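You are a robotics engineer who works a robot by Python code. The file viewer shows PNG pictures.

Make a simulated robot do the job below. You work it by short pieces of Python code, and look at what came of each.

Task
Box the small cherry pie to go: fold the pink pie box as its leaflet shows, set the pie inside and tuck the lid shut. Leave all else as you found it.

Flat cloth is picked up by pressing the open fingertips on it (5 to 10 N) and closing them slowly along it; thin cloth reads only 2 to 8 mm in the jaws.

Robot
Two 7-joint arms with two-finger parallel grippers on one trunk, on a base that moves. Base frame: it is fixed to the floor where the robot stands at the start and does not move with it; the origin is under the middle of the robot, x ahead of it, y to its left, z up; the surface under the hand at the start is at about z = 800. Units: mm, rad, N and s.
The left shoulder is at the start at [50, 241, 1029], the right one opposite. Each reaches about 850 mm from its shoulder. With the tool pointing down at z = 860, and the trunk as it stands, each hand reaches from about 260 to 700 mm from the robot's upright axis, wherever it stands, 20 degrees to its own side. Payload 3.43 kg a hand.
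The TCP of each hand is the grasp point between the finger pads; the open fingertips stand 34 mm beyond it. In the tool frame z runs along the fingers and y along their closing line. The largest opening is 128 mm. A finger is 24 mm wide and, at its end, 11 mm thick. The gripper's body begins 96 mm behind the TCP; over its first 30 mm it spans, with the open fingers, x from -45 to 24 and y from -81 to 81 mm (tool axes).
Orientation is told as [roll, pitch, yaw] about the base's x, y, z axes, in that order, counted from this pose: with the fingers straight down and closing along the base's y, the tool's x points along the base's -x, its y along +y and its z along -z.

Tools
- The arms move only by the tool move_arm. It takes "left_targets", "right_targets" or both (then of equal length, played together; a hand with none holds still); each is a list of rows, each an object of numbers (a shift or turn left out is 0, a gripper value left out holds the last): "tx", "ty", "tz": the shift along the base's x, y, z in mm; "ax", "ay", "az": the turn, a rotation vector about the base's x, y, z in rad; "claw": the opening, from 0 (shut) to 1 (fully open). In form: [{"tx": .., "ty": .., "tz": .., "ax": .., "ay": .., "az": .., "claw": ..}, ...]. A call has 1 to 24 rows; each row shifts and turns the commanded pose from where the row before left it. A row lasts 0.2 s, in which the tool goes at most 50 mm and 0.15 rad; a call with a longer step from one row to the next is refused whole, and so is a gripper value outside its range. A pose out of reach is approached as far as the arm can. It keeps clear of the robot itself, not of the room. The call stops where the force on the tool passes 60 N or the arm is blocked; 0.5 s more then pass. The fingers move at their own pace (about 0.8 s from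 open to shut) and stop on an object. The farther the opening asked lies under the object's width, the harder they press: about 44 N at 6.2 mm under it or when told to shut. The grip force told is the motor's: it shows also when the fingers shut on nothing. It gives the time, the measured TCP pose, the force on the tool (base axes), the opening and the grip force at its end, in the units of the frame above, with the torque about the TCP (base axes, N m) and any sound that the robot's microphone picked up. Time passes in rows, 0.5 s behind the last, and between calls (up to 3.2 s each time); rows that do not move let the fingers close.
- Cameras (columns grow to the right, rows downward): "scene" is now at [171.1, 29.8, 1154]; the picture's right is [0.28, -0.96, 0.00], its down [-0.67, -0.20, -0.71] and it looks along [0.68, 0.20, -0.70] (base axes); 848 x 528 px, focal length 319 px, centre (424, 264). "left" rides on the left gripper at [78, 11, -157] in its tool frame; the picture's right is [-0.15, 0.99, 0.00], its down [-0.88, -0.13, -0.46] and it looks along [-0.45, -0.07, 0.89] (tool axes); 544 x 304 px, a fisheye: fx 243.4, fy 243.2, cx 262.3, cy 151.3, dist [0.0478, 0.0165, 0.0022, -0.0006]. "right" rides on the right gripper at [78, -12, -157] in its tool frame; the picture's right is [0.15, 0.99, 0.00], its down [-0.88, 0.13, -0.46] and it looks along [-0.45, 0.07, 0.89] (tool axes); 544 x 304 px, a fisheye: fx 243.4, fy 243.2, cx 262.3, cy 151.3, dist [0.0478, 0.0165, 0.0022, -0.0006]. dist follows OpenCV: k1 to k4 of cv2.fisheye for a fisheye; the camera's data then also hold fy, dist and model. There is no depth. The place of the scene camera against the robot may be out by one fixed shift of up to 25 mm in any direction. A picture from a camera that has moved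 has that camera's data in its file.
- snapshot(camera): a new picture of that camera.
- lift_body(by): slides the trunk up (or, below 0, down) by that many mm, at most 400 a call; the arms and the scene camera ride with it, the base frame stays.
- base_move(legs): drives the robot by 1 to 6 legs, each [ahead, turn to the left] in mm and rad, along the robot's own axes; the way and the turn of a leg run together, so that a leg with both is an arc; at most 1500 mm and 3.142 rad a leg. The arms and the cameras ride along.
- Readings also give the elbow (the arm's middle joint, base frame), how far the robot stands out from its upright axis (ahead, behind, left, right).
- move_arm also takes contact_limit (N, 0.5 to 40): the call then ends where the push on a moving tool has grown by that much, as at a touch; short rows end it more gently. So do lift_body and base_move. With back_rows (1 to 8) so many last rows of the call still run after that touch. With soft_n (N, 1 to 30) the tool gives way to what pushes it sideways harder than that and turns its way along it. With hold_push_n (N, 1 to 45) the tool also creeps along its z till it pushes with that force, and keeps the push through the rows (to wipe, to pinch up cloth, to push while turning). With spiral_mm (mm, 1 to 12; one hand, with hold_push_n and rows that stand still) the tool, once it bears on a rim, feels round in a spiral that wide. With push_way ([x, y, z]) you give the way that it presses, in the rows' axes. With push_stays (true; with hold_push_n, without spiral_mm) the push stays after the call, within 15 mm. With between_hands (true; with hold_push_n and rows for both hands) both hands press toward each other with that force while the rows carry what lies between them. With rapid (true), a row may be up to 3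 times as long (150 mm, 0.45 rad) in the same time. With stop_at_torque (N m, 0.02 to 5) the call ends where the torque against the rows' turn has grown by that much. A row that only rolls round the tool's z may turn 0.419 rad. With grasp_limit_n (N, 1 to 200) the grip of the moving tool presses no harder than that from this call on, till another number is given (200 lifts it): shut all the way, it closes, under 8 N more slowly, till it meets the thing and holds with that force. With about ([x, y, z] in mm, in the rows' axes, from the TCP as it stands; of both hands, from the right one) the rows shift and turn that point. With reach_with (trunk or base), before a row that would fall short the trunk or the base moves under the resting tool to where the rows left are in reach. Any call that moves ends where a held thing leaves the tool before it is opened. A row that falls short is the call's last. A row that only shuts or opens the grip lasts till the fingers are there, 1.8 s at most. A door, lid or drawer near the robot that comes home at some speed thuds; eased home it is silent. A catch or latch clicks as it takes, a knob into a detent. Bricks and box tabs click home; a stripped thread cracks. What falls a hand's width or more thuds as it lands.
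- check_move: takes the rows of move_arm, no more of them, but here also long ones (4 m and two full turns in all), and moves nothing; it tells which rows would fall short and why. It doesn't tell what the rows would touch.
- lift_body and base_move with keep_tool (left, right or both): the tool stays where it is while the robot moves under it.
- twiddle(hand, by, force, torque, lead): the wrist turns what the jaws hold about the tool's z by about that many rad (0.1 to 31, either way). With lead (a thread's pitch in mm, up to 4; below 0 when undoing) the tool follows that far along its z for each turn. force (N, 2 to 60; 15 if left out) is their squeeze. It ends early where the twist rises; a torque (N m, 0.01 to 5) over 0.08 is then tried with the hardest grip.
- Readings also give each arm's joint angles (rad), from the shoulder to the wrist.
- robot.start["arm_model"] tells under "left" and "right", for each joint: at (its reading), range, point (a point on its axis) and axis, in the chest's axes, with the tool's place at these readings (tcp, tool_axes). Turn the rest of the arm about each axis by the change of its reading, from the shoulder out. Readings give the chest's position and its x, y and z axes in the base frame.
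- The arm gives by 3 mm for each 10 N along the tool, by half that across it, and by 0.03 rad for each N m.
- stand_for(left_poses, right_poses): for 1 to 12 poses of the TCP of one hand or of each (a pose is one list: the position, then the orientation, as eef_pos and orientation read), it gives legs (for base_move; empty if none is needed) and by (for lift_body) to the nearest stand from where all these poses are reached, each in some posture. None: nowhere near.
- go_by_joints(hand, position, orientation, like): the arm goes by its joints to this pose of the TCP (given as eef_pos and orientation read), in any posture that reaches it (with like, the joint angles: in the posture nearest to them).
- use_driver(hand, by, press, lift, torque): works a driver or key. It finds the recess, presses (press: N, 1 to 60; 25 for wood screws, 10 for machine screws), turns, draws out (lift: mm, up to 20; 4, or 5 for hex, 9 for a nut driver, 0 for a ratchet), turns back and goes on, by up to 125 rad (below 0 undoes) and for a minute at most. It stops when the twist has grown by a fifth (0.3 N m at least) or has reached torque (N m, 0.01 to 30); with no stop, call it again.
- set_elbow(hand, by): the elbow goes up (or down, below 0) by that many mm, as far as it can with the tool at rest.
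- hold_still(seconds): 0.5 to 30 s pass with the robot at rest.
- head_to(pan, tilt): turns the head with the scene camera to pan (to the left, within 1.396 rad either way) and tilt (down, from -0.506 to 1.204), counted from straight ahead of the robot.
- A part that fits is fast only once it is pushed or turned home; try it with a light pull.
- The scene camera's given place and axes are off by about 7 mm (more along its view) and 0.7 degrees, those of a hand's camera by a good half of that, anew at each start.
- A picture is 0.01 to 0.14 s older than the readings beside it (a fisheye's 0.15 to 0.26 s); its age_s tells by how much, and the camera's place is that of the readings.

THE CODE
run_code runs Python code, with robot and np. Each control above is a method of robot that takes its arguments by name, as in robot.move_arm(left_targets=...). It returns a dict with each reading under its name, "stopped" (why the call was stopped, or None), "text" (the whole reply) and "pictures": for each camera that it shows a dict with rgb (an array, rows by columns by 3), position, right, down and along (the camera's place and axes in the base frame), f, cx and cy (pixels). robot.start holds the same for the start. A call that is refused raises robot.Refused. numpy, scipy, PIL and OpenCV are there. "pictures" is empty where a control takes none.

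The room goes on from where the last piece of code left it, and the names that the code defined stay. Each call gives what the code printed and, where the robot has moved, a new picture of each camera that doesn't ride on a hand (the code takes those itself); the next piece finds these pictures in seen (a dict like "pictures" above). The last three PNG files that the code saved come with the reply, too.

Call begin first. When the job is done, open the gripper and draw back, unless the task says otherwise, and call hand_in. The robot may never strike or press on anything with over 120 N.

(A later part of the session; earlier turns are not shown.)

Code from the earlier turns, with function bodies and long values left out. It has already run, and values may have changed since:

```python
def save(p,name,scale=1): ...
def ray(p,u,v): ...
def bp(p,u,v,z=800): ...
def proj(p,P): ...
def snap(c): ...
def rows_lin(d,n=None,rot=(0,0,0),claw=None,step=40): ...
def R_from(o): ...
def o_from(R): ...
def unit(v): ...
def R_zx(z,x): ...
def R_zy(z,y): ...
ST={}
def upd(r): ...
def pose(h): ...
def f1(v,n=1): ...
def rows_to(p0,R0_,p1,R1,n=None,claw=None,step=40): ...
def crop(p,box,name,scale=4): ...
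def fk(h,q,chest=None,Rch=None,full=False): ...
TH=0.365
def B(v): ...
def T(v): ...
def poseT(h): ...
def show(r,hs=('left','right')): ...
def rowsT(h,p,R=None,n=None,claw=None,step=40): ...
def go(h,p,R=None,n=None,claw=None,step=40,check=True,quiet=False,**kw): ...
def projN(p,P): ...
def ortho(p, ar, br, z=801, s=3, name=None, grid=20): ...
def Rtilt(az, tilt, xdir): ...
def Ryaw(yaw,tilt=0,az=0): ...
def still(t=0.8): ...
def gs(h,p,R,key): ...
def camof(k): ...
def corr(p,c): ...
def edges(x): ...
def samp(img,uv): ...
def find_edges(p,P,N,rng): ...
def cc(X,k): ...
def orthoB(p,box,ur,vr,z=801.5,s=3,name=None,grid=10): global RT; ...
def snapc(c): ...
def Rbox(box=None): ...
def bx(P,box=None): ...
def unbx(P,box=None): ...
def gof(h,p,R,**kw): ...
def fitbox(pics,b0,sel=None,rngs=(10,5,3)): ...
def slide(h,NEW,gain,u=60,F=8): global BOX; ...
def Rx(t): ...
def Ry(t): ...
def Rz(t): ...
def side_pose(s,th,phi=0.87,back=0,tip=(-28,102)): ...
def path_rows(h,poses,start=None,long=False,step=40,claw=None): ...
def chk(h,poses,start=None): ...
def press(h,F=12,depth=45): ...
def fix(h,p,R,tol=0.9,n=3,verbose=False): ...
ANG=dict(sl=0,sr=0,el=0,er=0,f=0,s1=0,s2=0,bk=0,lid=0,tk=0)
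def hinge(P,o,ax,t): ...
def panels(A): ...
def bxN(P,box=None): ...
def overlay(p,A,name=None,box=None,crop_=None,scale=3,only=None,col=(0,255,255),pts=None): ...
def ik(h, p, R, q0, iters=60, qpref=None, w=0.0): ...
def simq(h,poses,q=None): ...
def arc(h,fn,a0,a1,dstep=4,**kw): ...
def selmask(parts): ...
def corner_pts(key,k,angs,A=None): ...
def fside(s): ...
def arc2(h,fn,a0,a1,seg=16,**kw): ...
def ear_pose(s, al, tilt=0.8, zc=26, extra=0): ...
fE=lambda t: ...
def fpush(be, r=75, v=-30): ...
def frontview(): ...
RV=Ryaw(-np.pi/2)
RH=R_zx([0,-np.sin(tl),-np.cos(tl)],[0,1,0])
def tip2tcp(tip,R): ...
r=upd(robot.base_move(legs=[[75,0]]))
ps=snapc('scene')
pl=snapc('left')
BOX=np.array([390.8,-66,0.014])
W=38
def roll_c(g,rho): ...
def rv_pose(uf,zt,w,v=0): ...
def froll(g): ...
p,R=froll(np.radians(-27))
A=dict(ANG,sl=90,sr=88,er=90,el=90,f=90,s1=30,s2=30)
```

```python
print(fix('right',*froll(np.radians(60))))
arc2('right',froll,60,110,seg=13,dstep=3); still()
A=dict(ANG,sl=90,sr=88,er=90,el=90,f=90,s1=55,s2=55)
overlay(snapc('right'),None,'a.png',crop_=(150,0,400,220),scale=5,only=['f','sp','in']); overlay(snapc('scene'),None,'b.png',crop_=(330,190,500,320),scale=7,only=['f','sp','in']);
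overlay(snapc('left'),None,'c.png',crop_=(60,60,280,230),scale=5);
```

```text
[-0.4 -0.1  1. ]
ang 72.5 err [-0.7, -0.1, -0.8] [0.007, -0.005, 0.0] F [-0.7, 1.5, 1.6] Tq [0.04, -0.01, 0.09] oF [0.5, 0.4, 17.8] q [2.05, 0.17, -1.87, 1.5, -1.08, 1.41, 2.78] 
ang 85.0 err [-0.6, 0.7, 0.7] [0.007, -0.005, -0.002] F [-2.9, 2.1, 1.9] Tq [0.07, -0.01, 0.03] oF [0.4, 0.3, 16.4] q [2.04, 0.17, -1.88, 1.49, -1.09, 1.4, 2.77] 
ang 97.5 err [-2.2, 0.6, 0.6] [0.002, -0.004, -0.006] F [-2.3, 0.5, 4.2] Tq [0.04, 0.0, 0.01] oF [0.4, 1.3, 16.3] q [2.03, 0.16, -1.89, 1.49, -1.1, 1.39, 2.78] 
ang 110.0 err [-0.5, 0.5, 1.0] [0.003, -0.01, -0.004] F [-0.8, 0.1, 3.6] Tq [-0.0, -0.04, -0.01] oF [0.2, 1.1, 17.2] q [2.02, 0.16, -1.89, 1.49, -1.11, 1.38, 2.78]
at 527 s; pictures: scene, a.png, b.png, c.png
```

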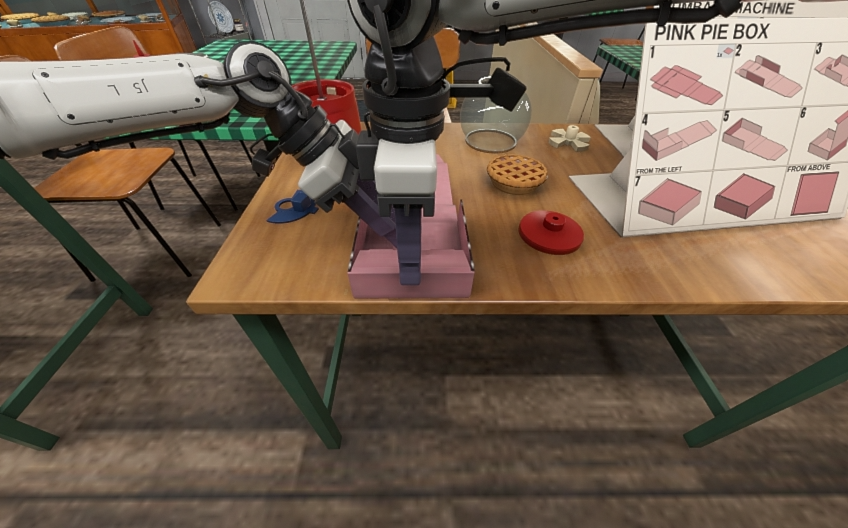

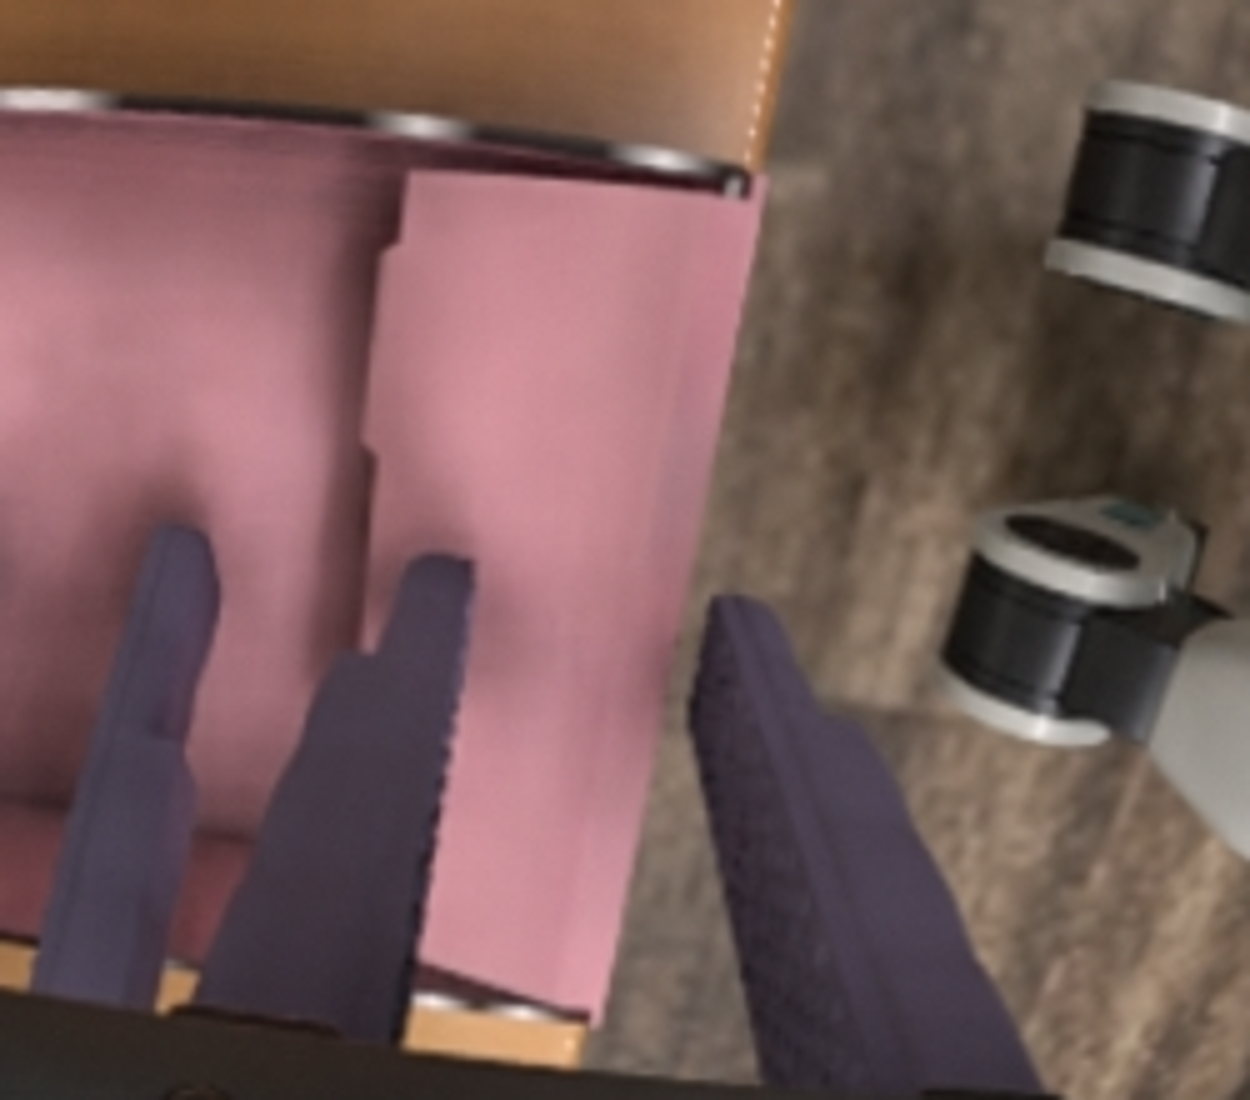

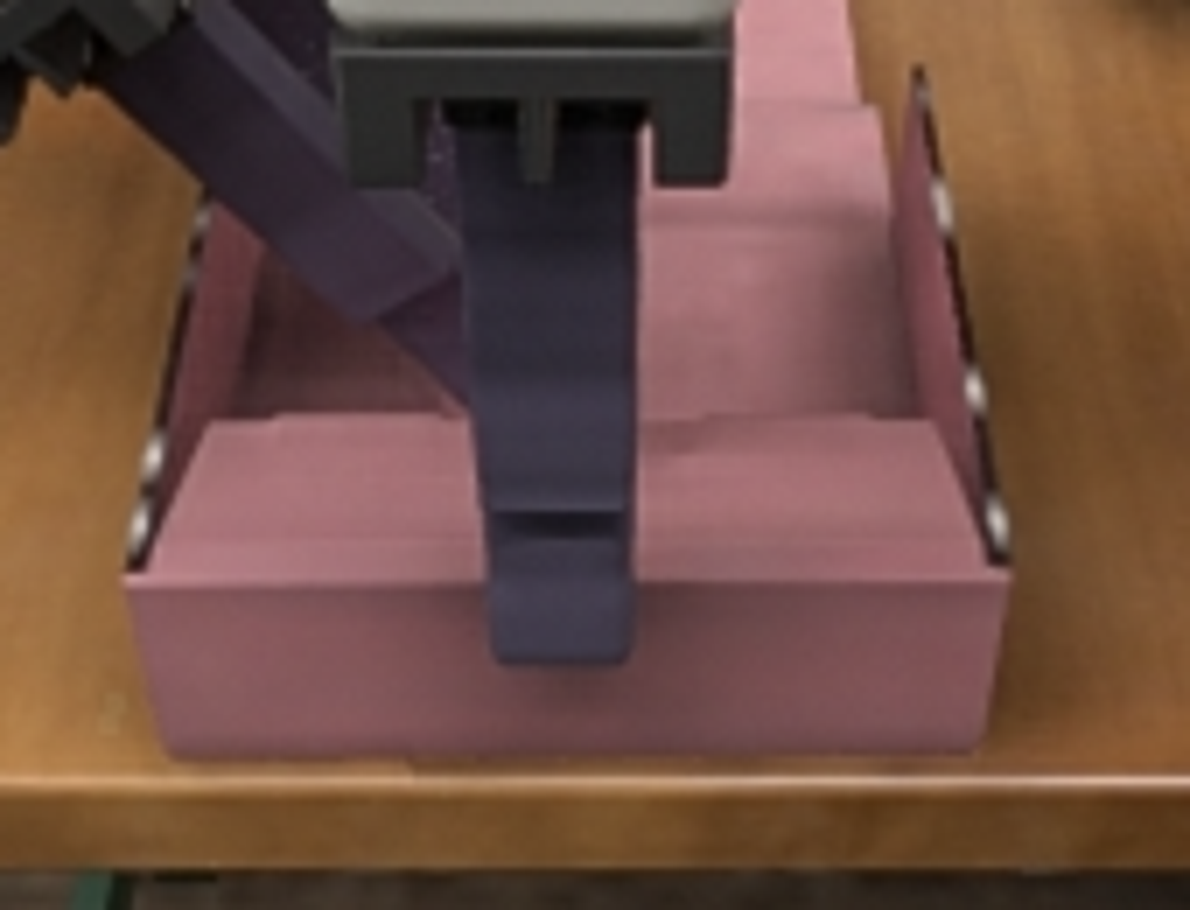

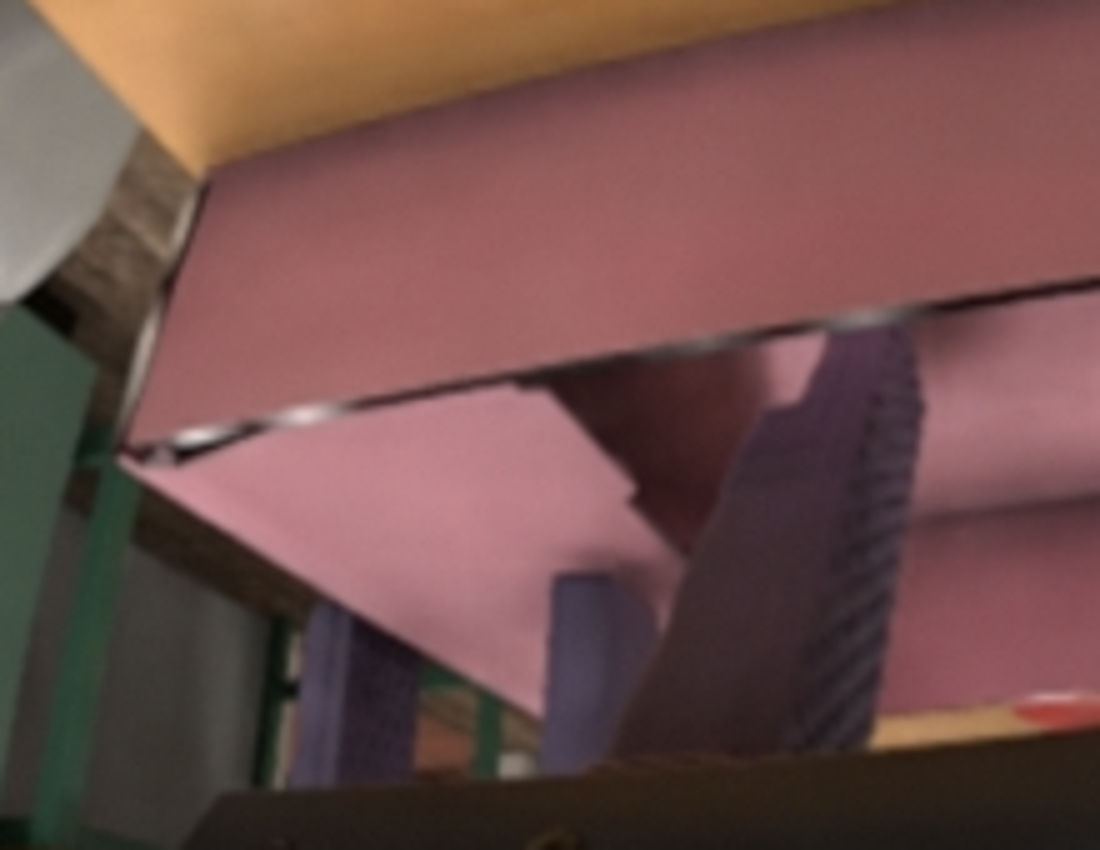

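```python
def extra(r): return [l for l in r['text'].split('\n') if not l.startswith(('t:','left_','right_','trunk travel','robot x','stands out','chest ','head pan','left joints','right joints'))]
def squeeze_step(g,rho,un=-5.0,lim=15):
    g=np.radians(g); c=np.array([2.4,51])+rho*np.array([np.sin(g),np.cos(g)])+np.array([-np.cos(g),np.sin(g)])
    w=c[0]-un; p,R=rv_pose(c[0],c[1],w)
    rs=rowsT('right',p,R,n=3,claw=w/128)
    r=upd(robot.move_arm(right_targets=[dict(claw=w/128)]+rs+[{},{}],grasp_limit_n=lim))
    print(round(np.degrees(g)),'w',round(w,1),r['right_gripper_width'],'g',r['right_grasp_force'],'err',f1(poseT('right')[0]-p),'F',f1(T(r['right_ft_force'])),'oF',f1(T(r['left_ft_force'])),extra(r))
    return r
arc2('right',froll,110,122,seg=13,dstep=3)
for g,rho in [(133,34),(143,35),(152,35),(160,35)]: squeeze_step(g,rho)
still()
overlay(snapc('right'),None,'a.png',crop_=(150,0,400,220),scale=5); overlay(snapc('left'),None,'c.png',crop_=(60,60,280,230),scale=5);
```

```text
ang 122.0 err [1.4, -0.6, 2.2] [0.001, -0.01, -0.004] F [-0.4, 1.3, 2.6] Tq [0.01, -0.01, 0.01] oF [0.2, 1.2, 16.9] q [2.0, 0.16, -1.9, 1.49, -1.12, 1.37, 2.78] 
133 w 32.9 35.2 g 1.2 err [0.9, 1.2, -0.1] F [1.4, -0.9, 3.8] oF [0.7, 0.3, 17.3] []
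143 w 29.3 29.6 g 2.3 err [0.3, -0.0, 4.5] F [-0.9, -0.5, 0.6] oF [-0.9, 1.0, 16.7] ['stopped in row 5 (right hand): the held thing left the tool; the commanded pose is now the measured one']
152 w 24.7 25.1 g 2.0 err [1.9, 1.5, 1.0] F [0.9, 0.5, 4.3] oF [-1.0, 1.5, 18.4] []
160 w 20.3 21.1 g 5.2 err [1.2, 1.5, 2.4] F [4.4, 2.7, 8.4] oF [-1.0, 1.3, 18.4] []
at 537 s; pictures: scene, a.png, c.png
```

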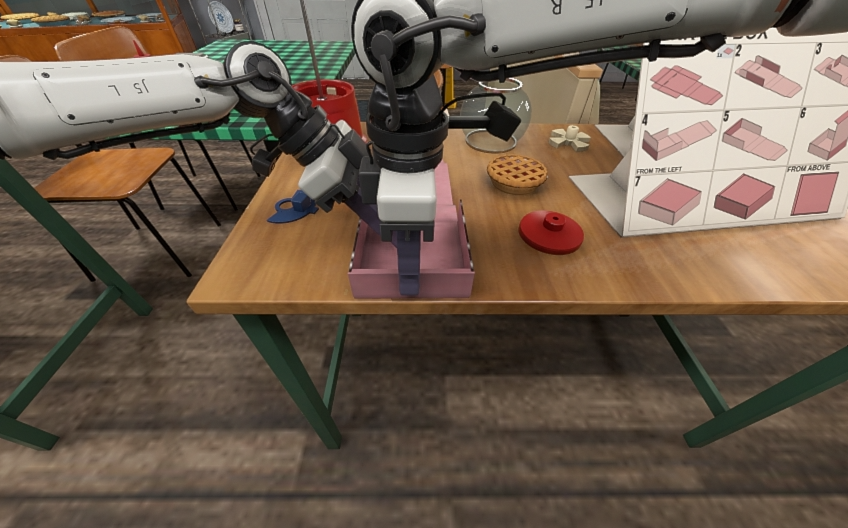

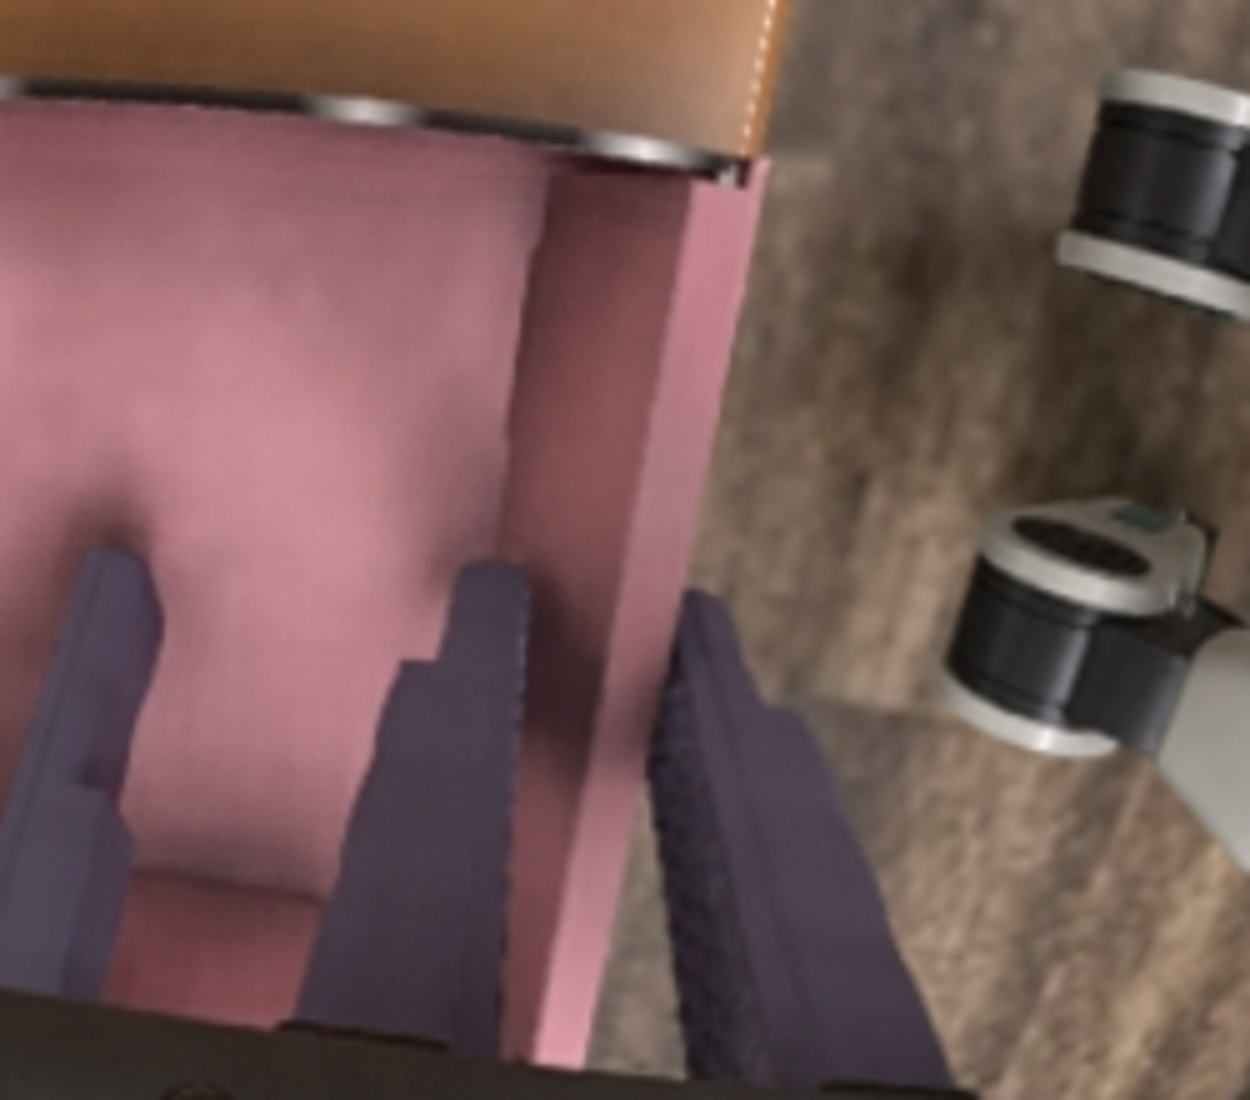

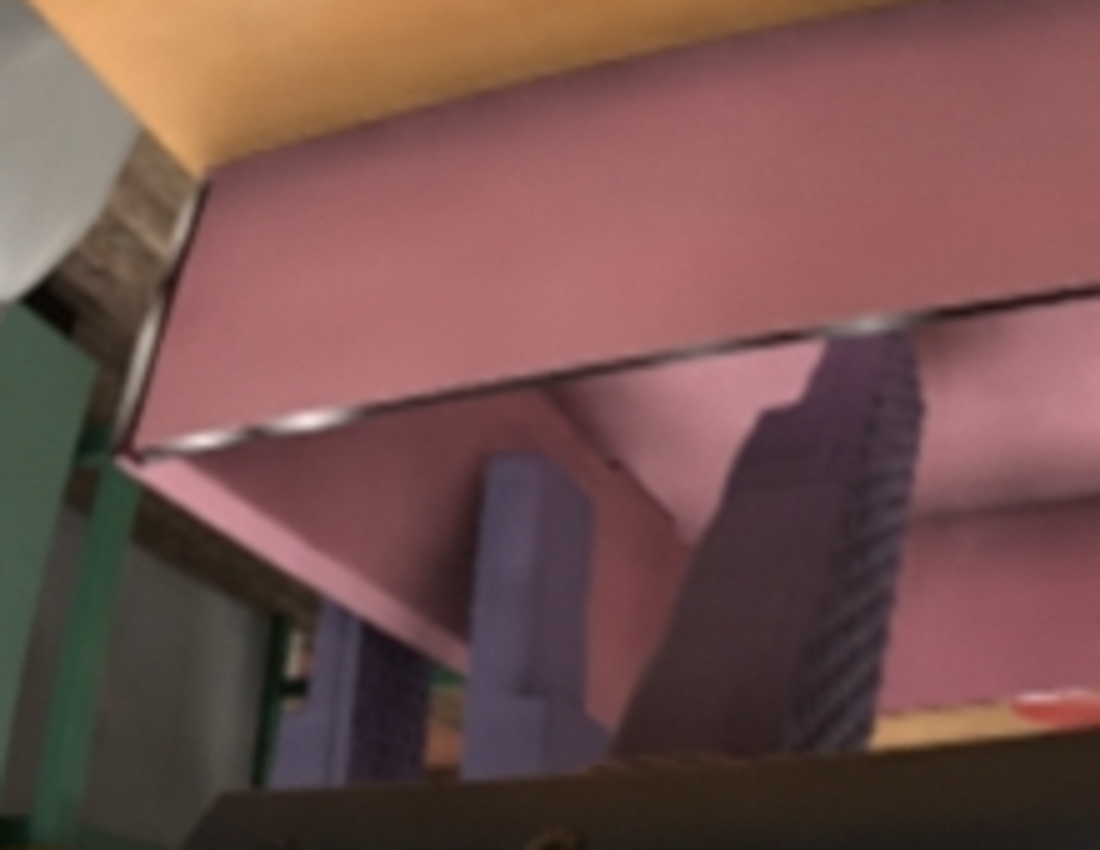

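```python
def sq(w,dz,du=None,lim=15):
    w0=ST['right_gripper_width']
    du=(w-w0)/2 if du is None else du
    rs=rows_lin(B(Rbox()@np.array([du,0,dz])),n=2,claw=w/128)
    r=upd(robot.move_arm(right_targets=[dict(claw=w/128)]+rs+[{},{},{}],grasp_limit_n=lim))
    print('w',w,r['right_gripper_width'],'g',r['right_grasp_force'],'pos',f1(unbx(poseT('right')[0])),'F',f1(T(r['right_ft_force'])),'oF',f1(T(r['left_ft_force'])),extra(r))
sq(17,2.5); sq(13.5,1.5)
still()
overlay(snapc('right'),None,'a.png',crop_=(150,0,400,220),scale=5); overlay(snapc('left'),None,'c.png',crop_=(60,60,280,230),scale=5);
```

```text
w 17 19.7 g 13.1 pos [4.6, 1.4, 54.9] F [4.9, 2.0, 3.1] oF [-0.2, 1.6, 18.8] []
w 13.5 19.6 g 12.2 pos [5.4, 1.7, 55.3] F [10.3, 2.7, 0.2] oF [-4.0, 0.9, 18.5] []
at 540 s; pictures: scene, a.png, c.png
```

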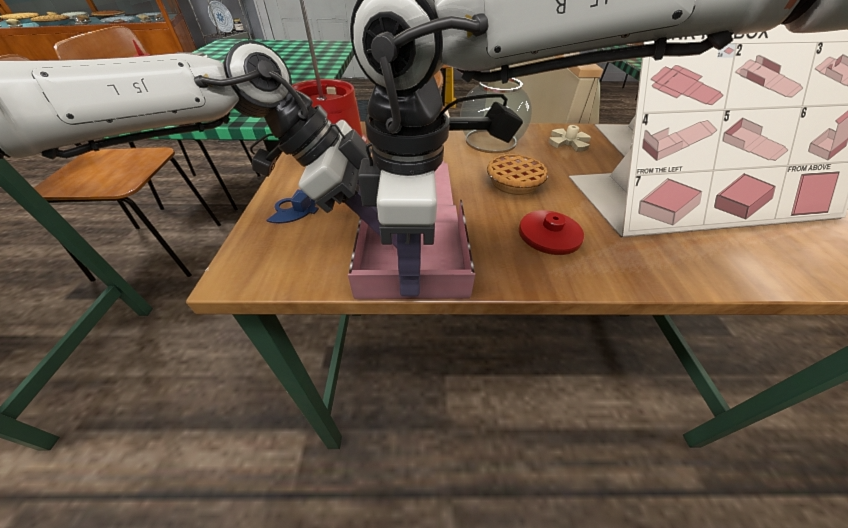

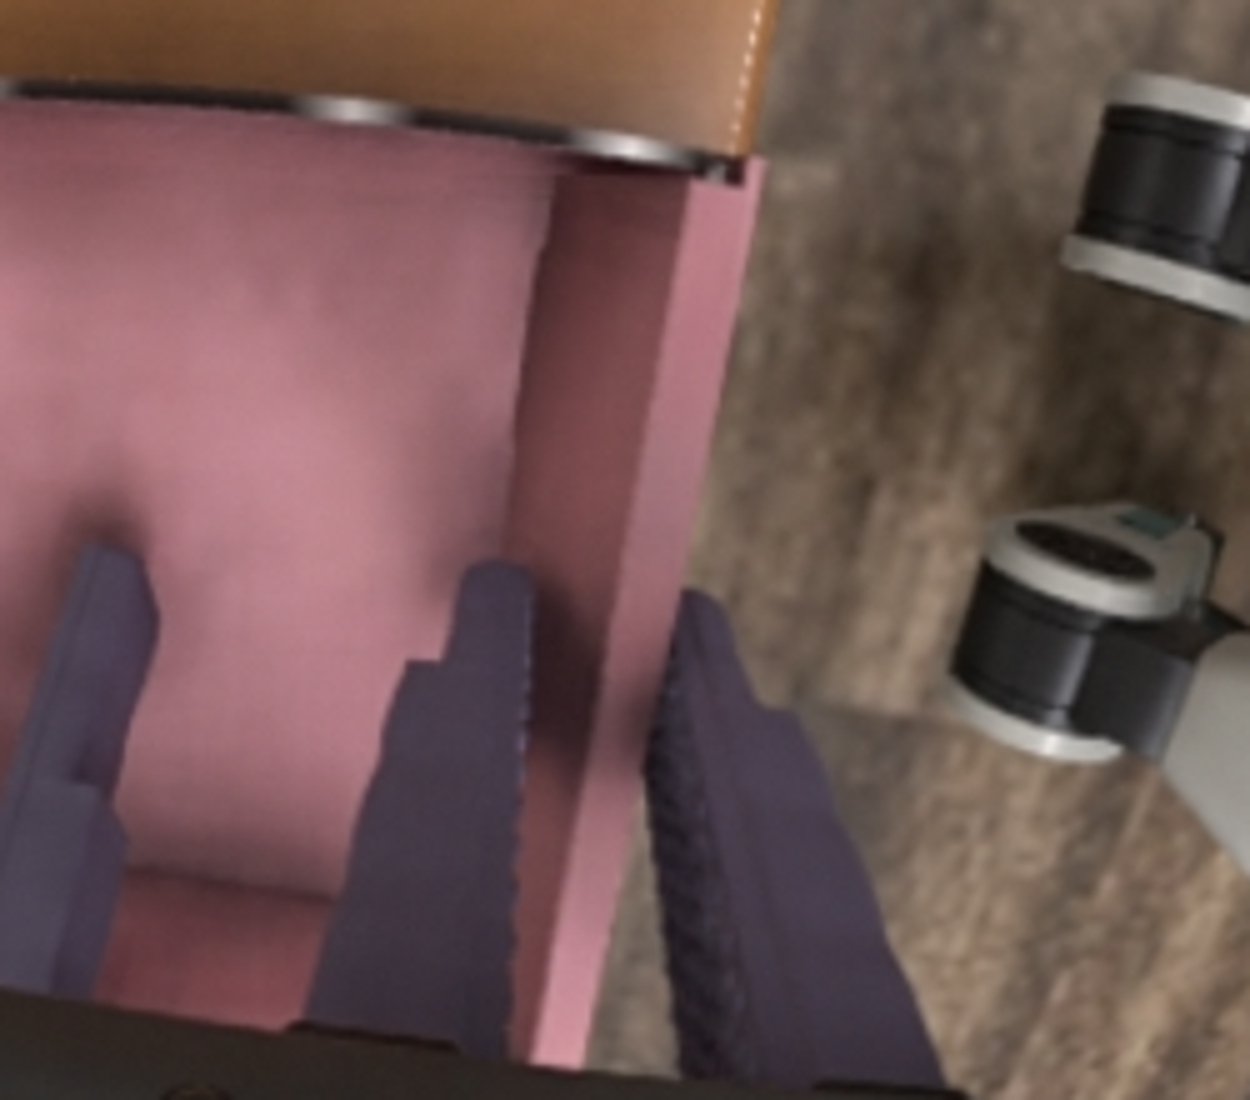

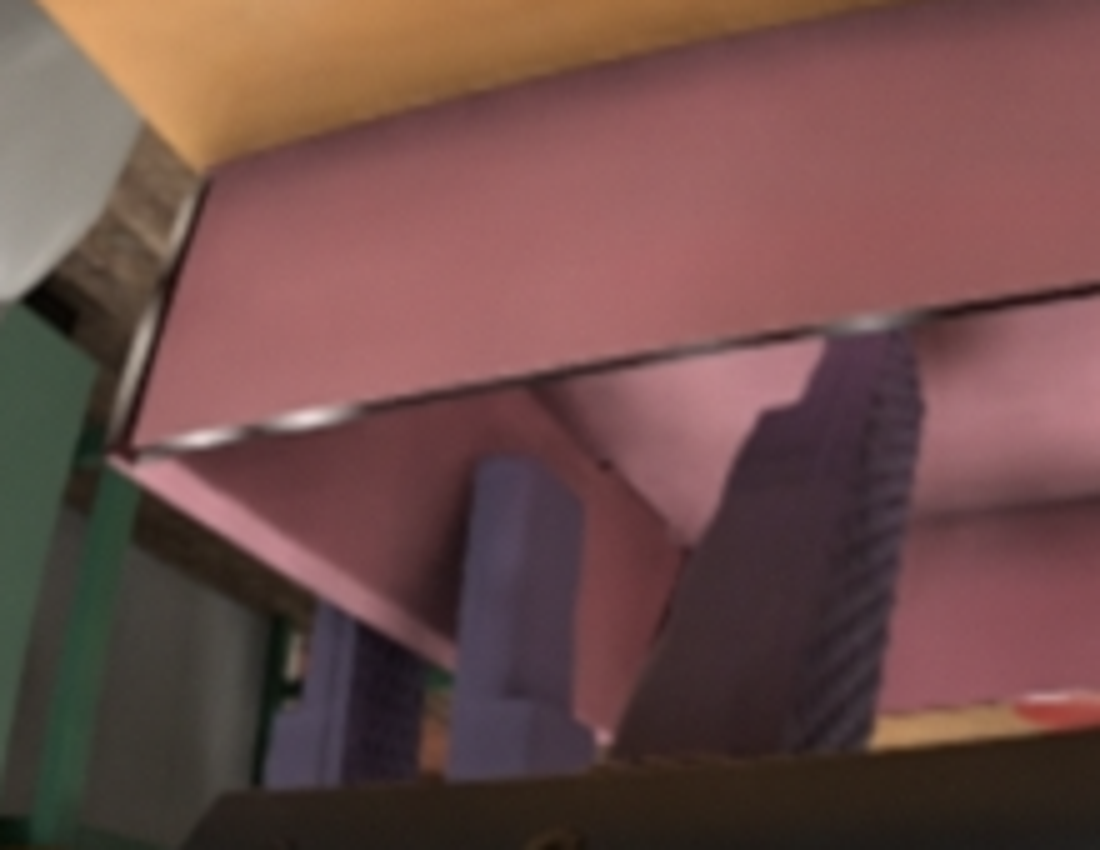

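```python
sq(27,0,du=5.5)
p,R=rv_pose(22,10,27); go('right',p,R,n=6,quiet=True); print(fix('right',p,R)); show(still(0.5))
overlay(snapc('left'),None,'c.png',crop_=(60,60,280,230),scale=5);
sq(23,0.5,lim=25); sq(19.5,1.0,lim=25)
```

```text
w 27 27.5 g 0.7 pos [3.7, -1.3, 54.9] F [1.4, 1.1, 1.0] oF [-1.7, 1.1, 17.7] []
[0.5 0.6 1.6]
t=546.9 stopped=None chest z 1033.4
 left T-pos [504.0, -37.4, 837.2] z[0.01, -0.59, -0.81] y[1.0, 0.01, 0.0] F [-1.8, 1.4, 17.7] Tq [-0.15, 0.24, -0.06] w 39.7 g 0.1
    q [1.644, 0.489, -1.71, 1.309, -1.007, 1.045, 2.25] elbow [281.0, 303.0, 1048.0]
 right T-pos [400.0, -65.7, 845.4] z[0.0, 0.0, -1.0] y[-1.0, -0.02, -0.0] F [0.3, -0.3, 0.6] Tq [0.05, -0.06, -0.01] w 26.8 g 0.2
    q [1.967, 0.155, -1.929, 1.52, -1.152, 1.319, 2.796] elbow [288.0, -337.0, 1144.0]
w 23 24.1 g 9.2 pos [7.4, 0.2, 44.3] F [0.2, -0.8, 3.0] oF [-1.8, 2.1, 17.2] []
w 19.5 21.5 g 12.9 pos [6.0, 1.0, 45.7] F [1.7, 2.0, -0.4] oF [-2.1, 1.2, 19.0] []
at 551 s; pictures: scene, c.png
```

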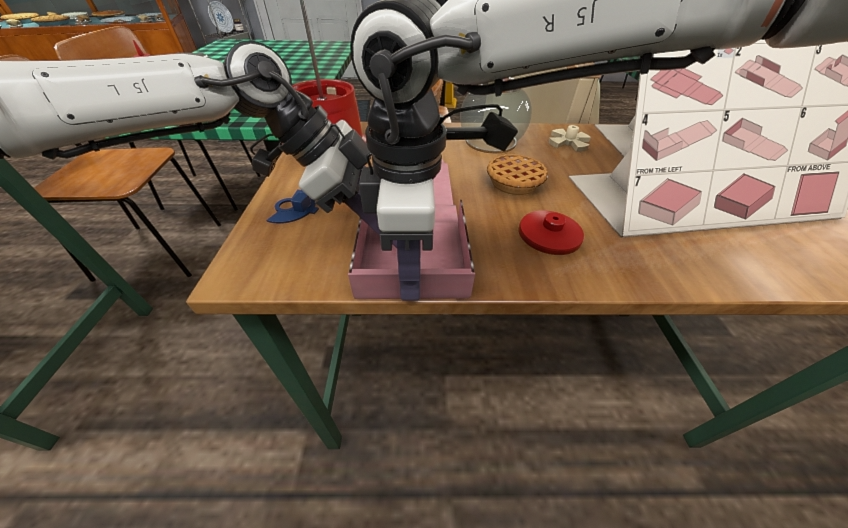

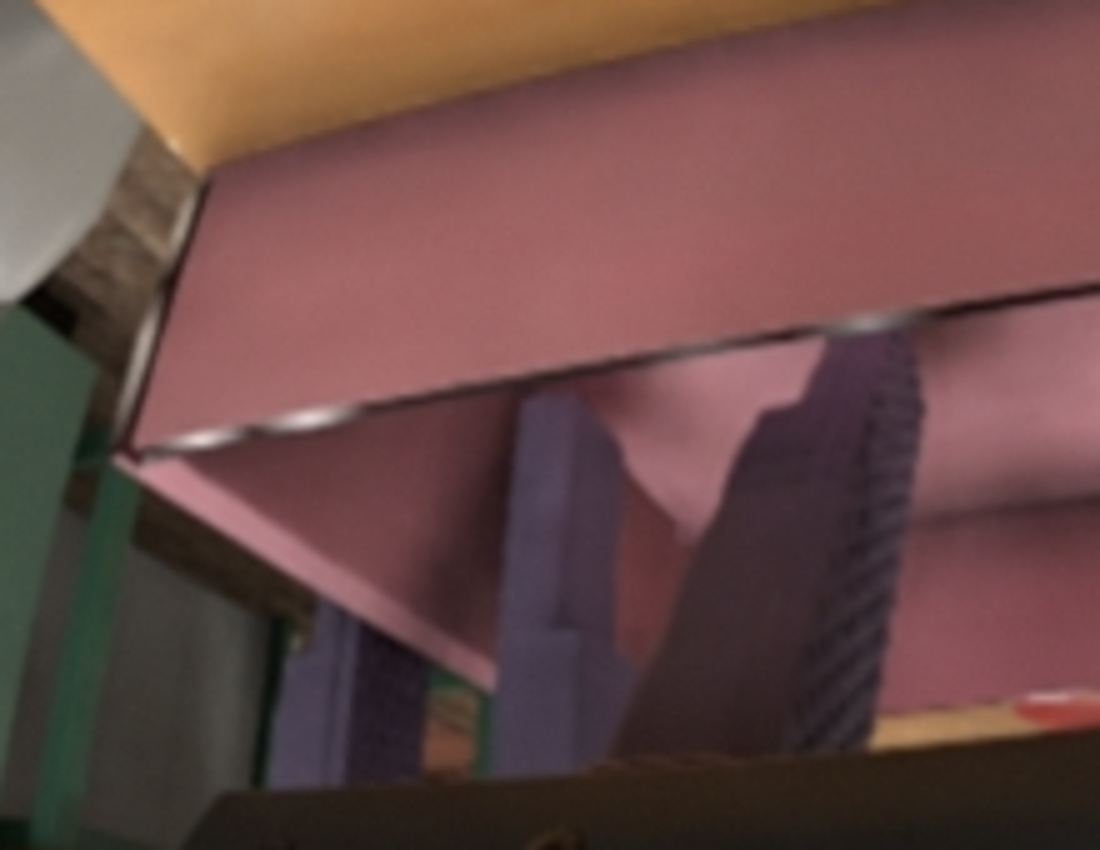

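```python
sq(16,1.0,du=-1.2,lim=30)
sq(12.5,1.0,du=-1.2,lim=30)
still()
overlay(snapc('right'),None,'a.png',crop_=(150,0,400,220),scale=5); overlay(snapc('left'),None,'c.png',crop_=(60,60,280,230),scale=5);
```

```text
w 16 17.1 g 9.0 pos [4.5, -0.1, 46.0] F [3.2, 0.8, -1.6] oF [-1.6, 0.8, 17.9] []
w 12.5 14.1 g 12.6 pos [3.0, 0.0, 46.3] F [0.3, -0.0, -2.5] oF [-1.7, 1.2, 18.1] []
at 555 s; pictures: scene, a.png, c.png
```

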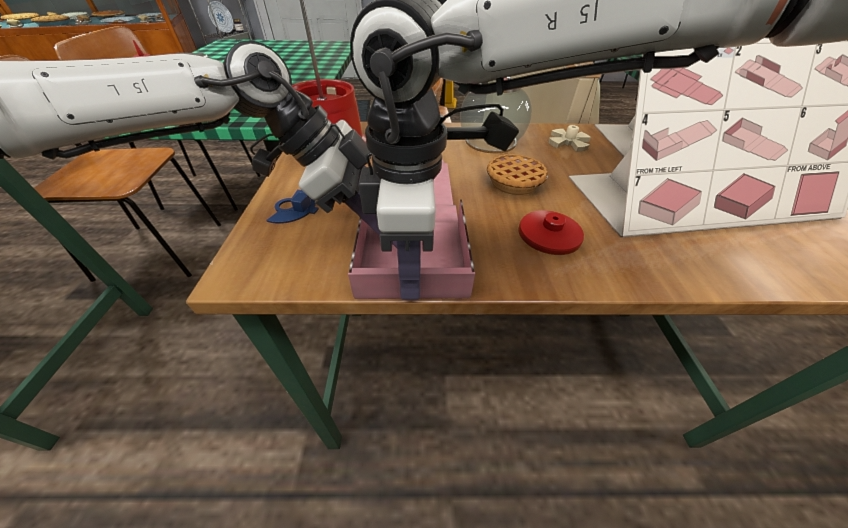

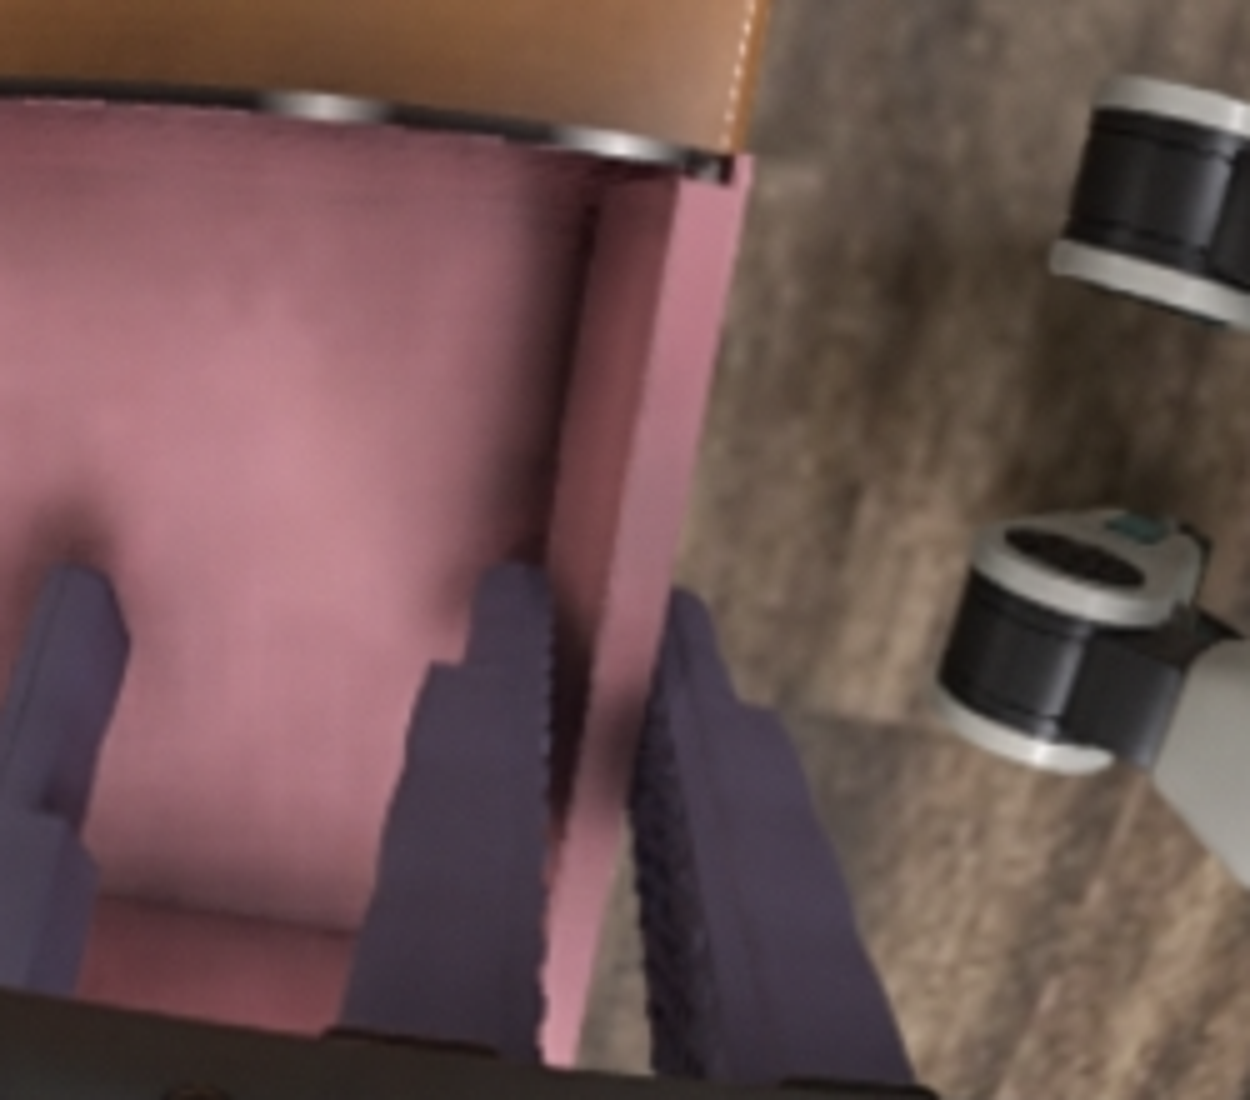

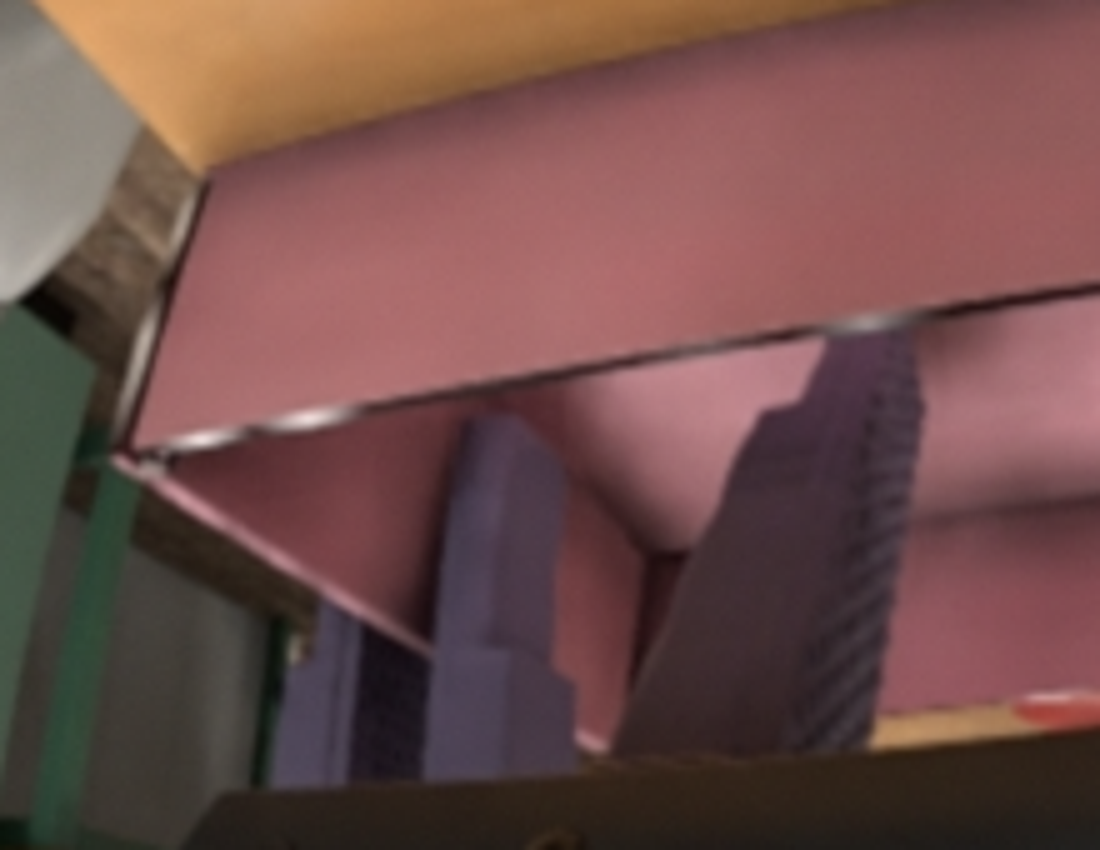

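```python
sq(9,0,du=-1.5,lim=30)
sq(5.5,-1.5,du=-1.0,lim=25)
r=still(); print(extra(r))
overlay(snapc('right'),None,'a.png',crop_=(150,0,400,220),scale=5); overlay(snapc('left'),None,'c.png',crop_=(60,60,280,230),scale=5);
```

```text
w 9 9.8 g 8.0 pos [1.2, 0.6, 46.0] F [0.0, -3.6, -2.8] oF [-1.0, 1.9, 17.7] []
w 5.5 8.3 g 20.1 pos [0.8, 0.7, 46.0] F [1.2, -2.5, -0.5] oF [-1.2, 1.5, 17.7] []
[]
at 559 s; pictures: scene, a.png, c.png
```

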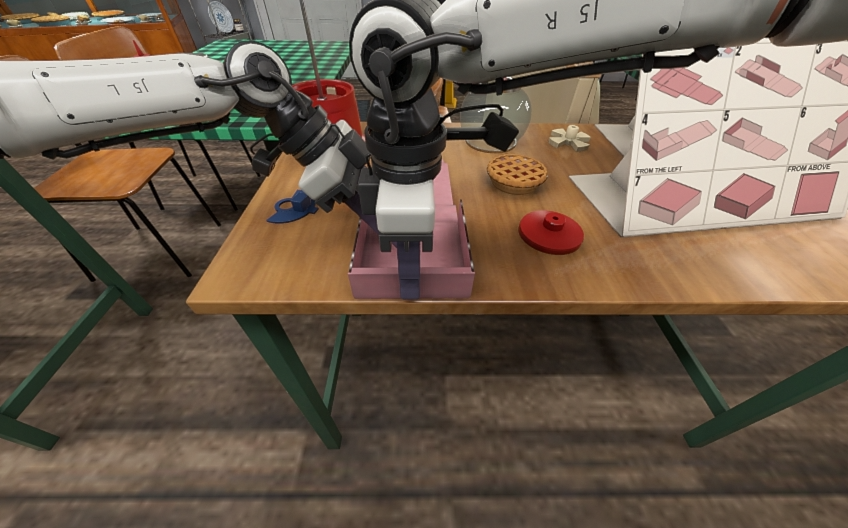

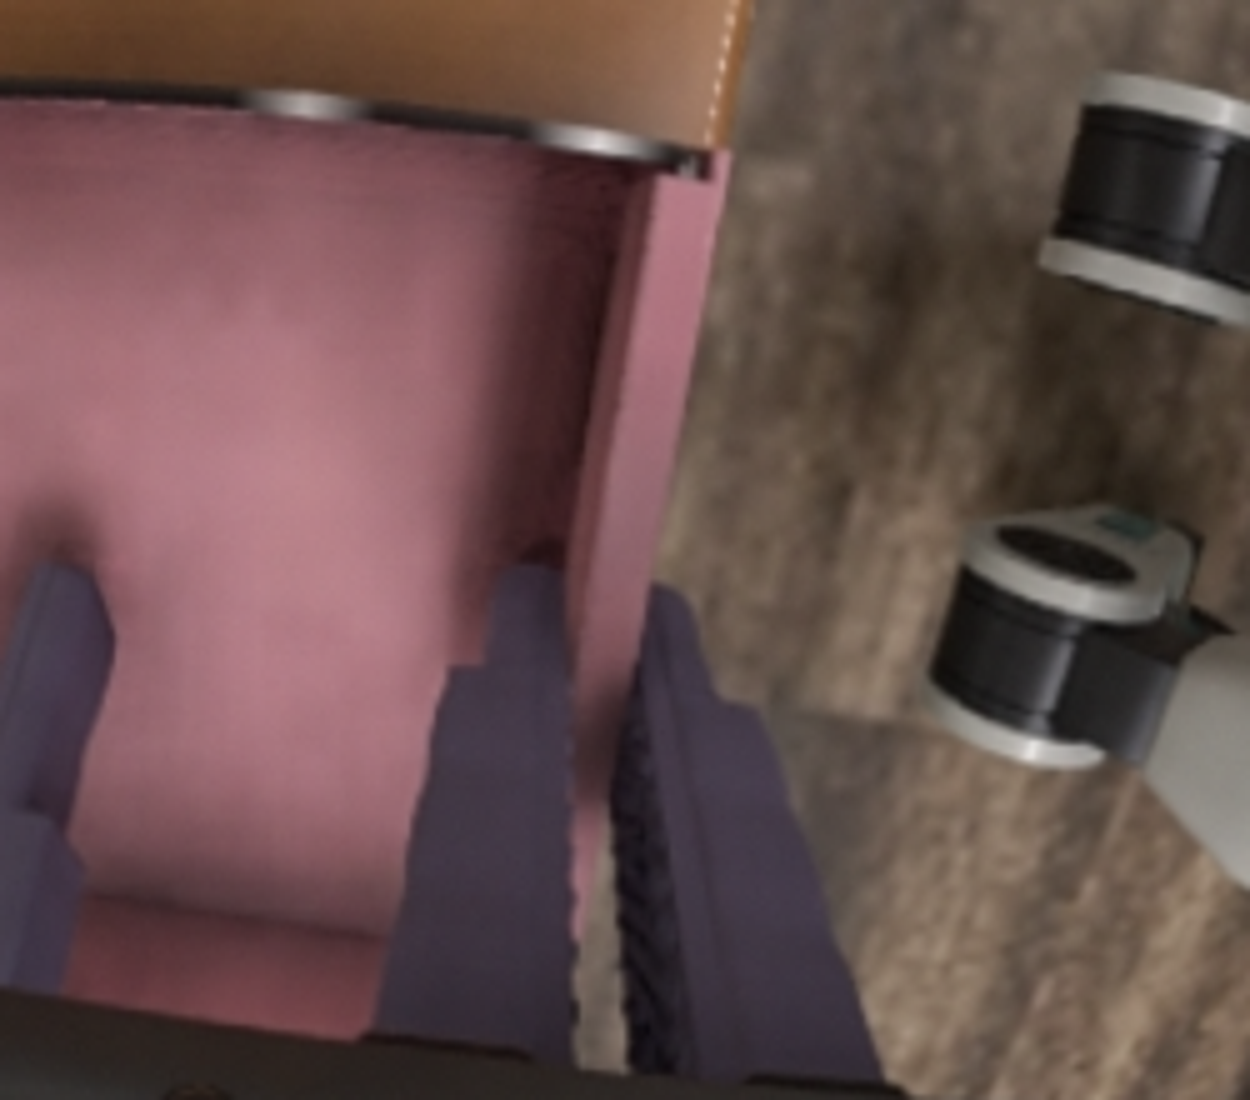

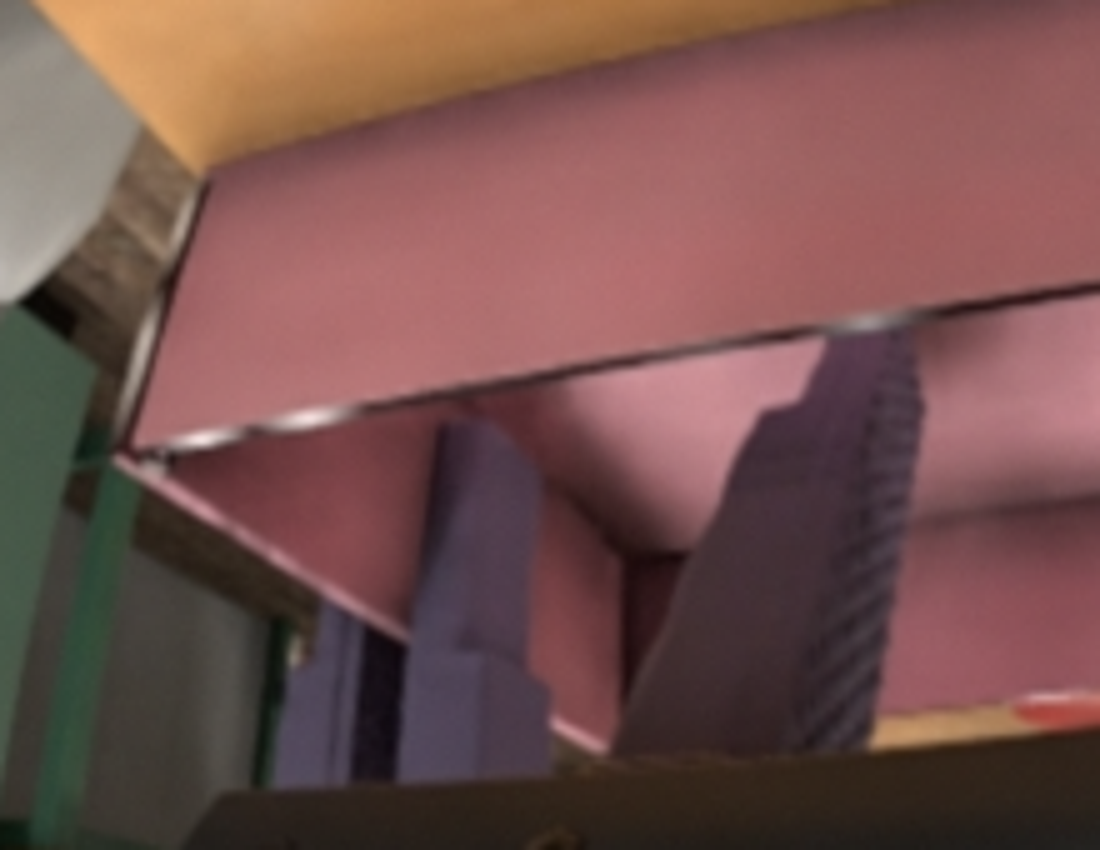

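```python
for i in range(4):
    r=upd(robot.move_arm(right_targets=[dict(tz=-2),{},{}])); print(r['right_gripper_width'],r['right_grasp_force'],f1(unbx(poseT('right')[0])),f1(T(r['right_ft_force'])),extra(r))
still()
overlay(snapc('right'),None,'a.png',crop_=(150,0,400,220),scale=5); overlay(snapc('left'),None,'c.png',crop_=(60,60,280,230),scale=5);
```

```text
8.3 20.4 [0.8, 0.7, 45.9] [1.8, -1.7, 4.6] []
8.3 19.9 [0.8, 0.8, 45.9] [0.9, -6.1, 10.3] []
8.3 19.9 [0.7, 0.8, 45.9] [3.3, -3.0, 14.0] []
8.4 20.3 [0.7, 0.8, 45.7] [-0.4, -4.5, 17.8] []
at 563 s; pictures: scene, a.png, c.png
```

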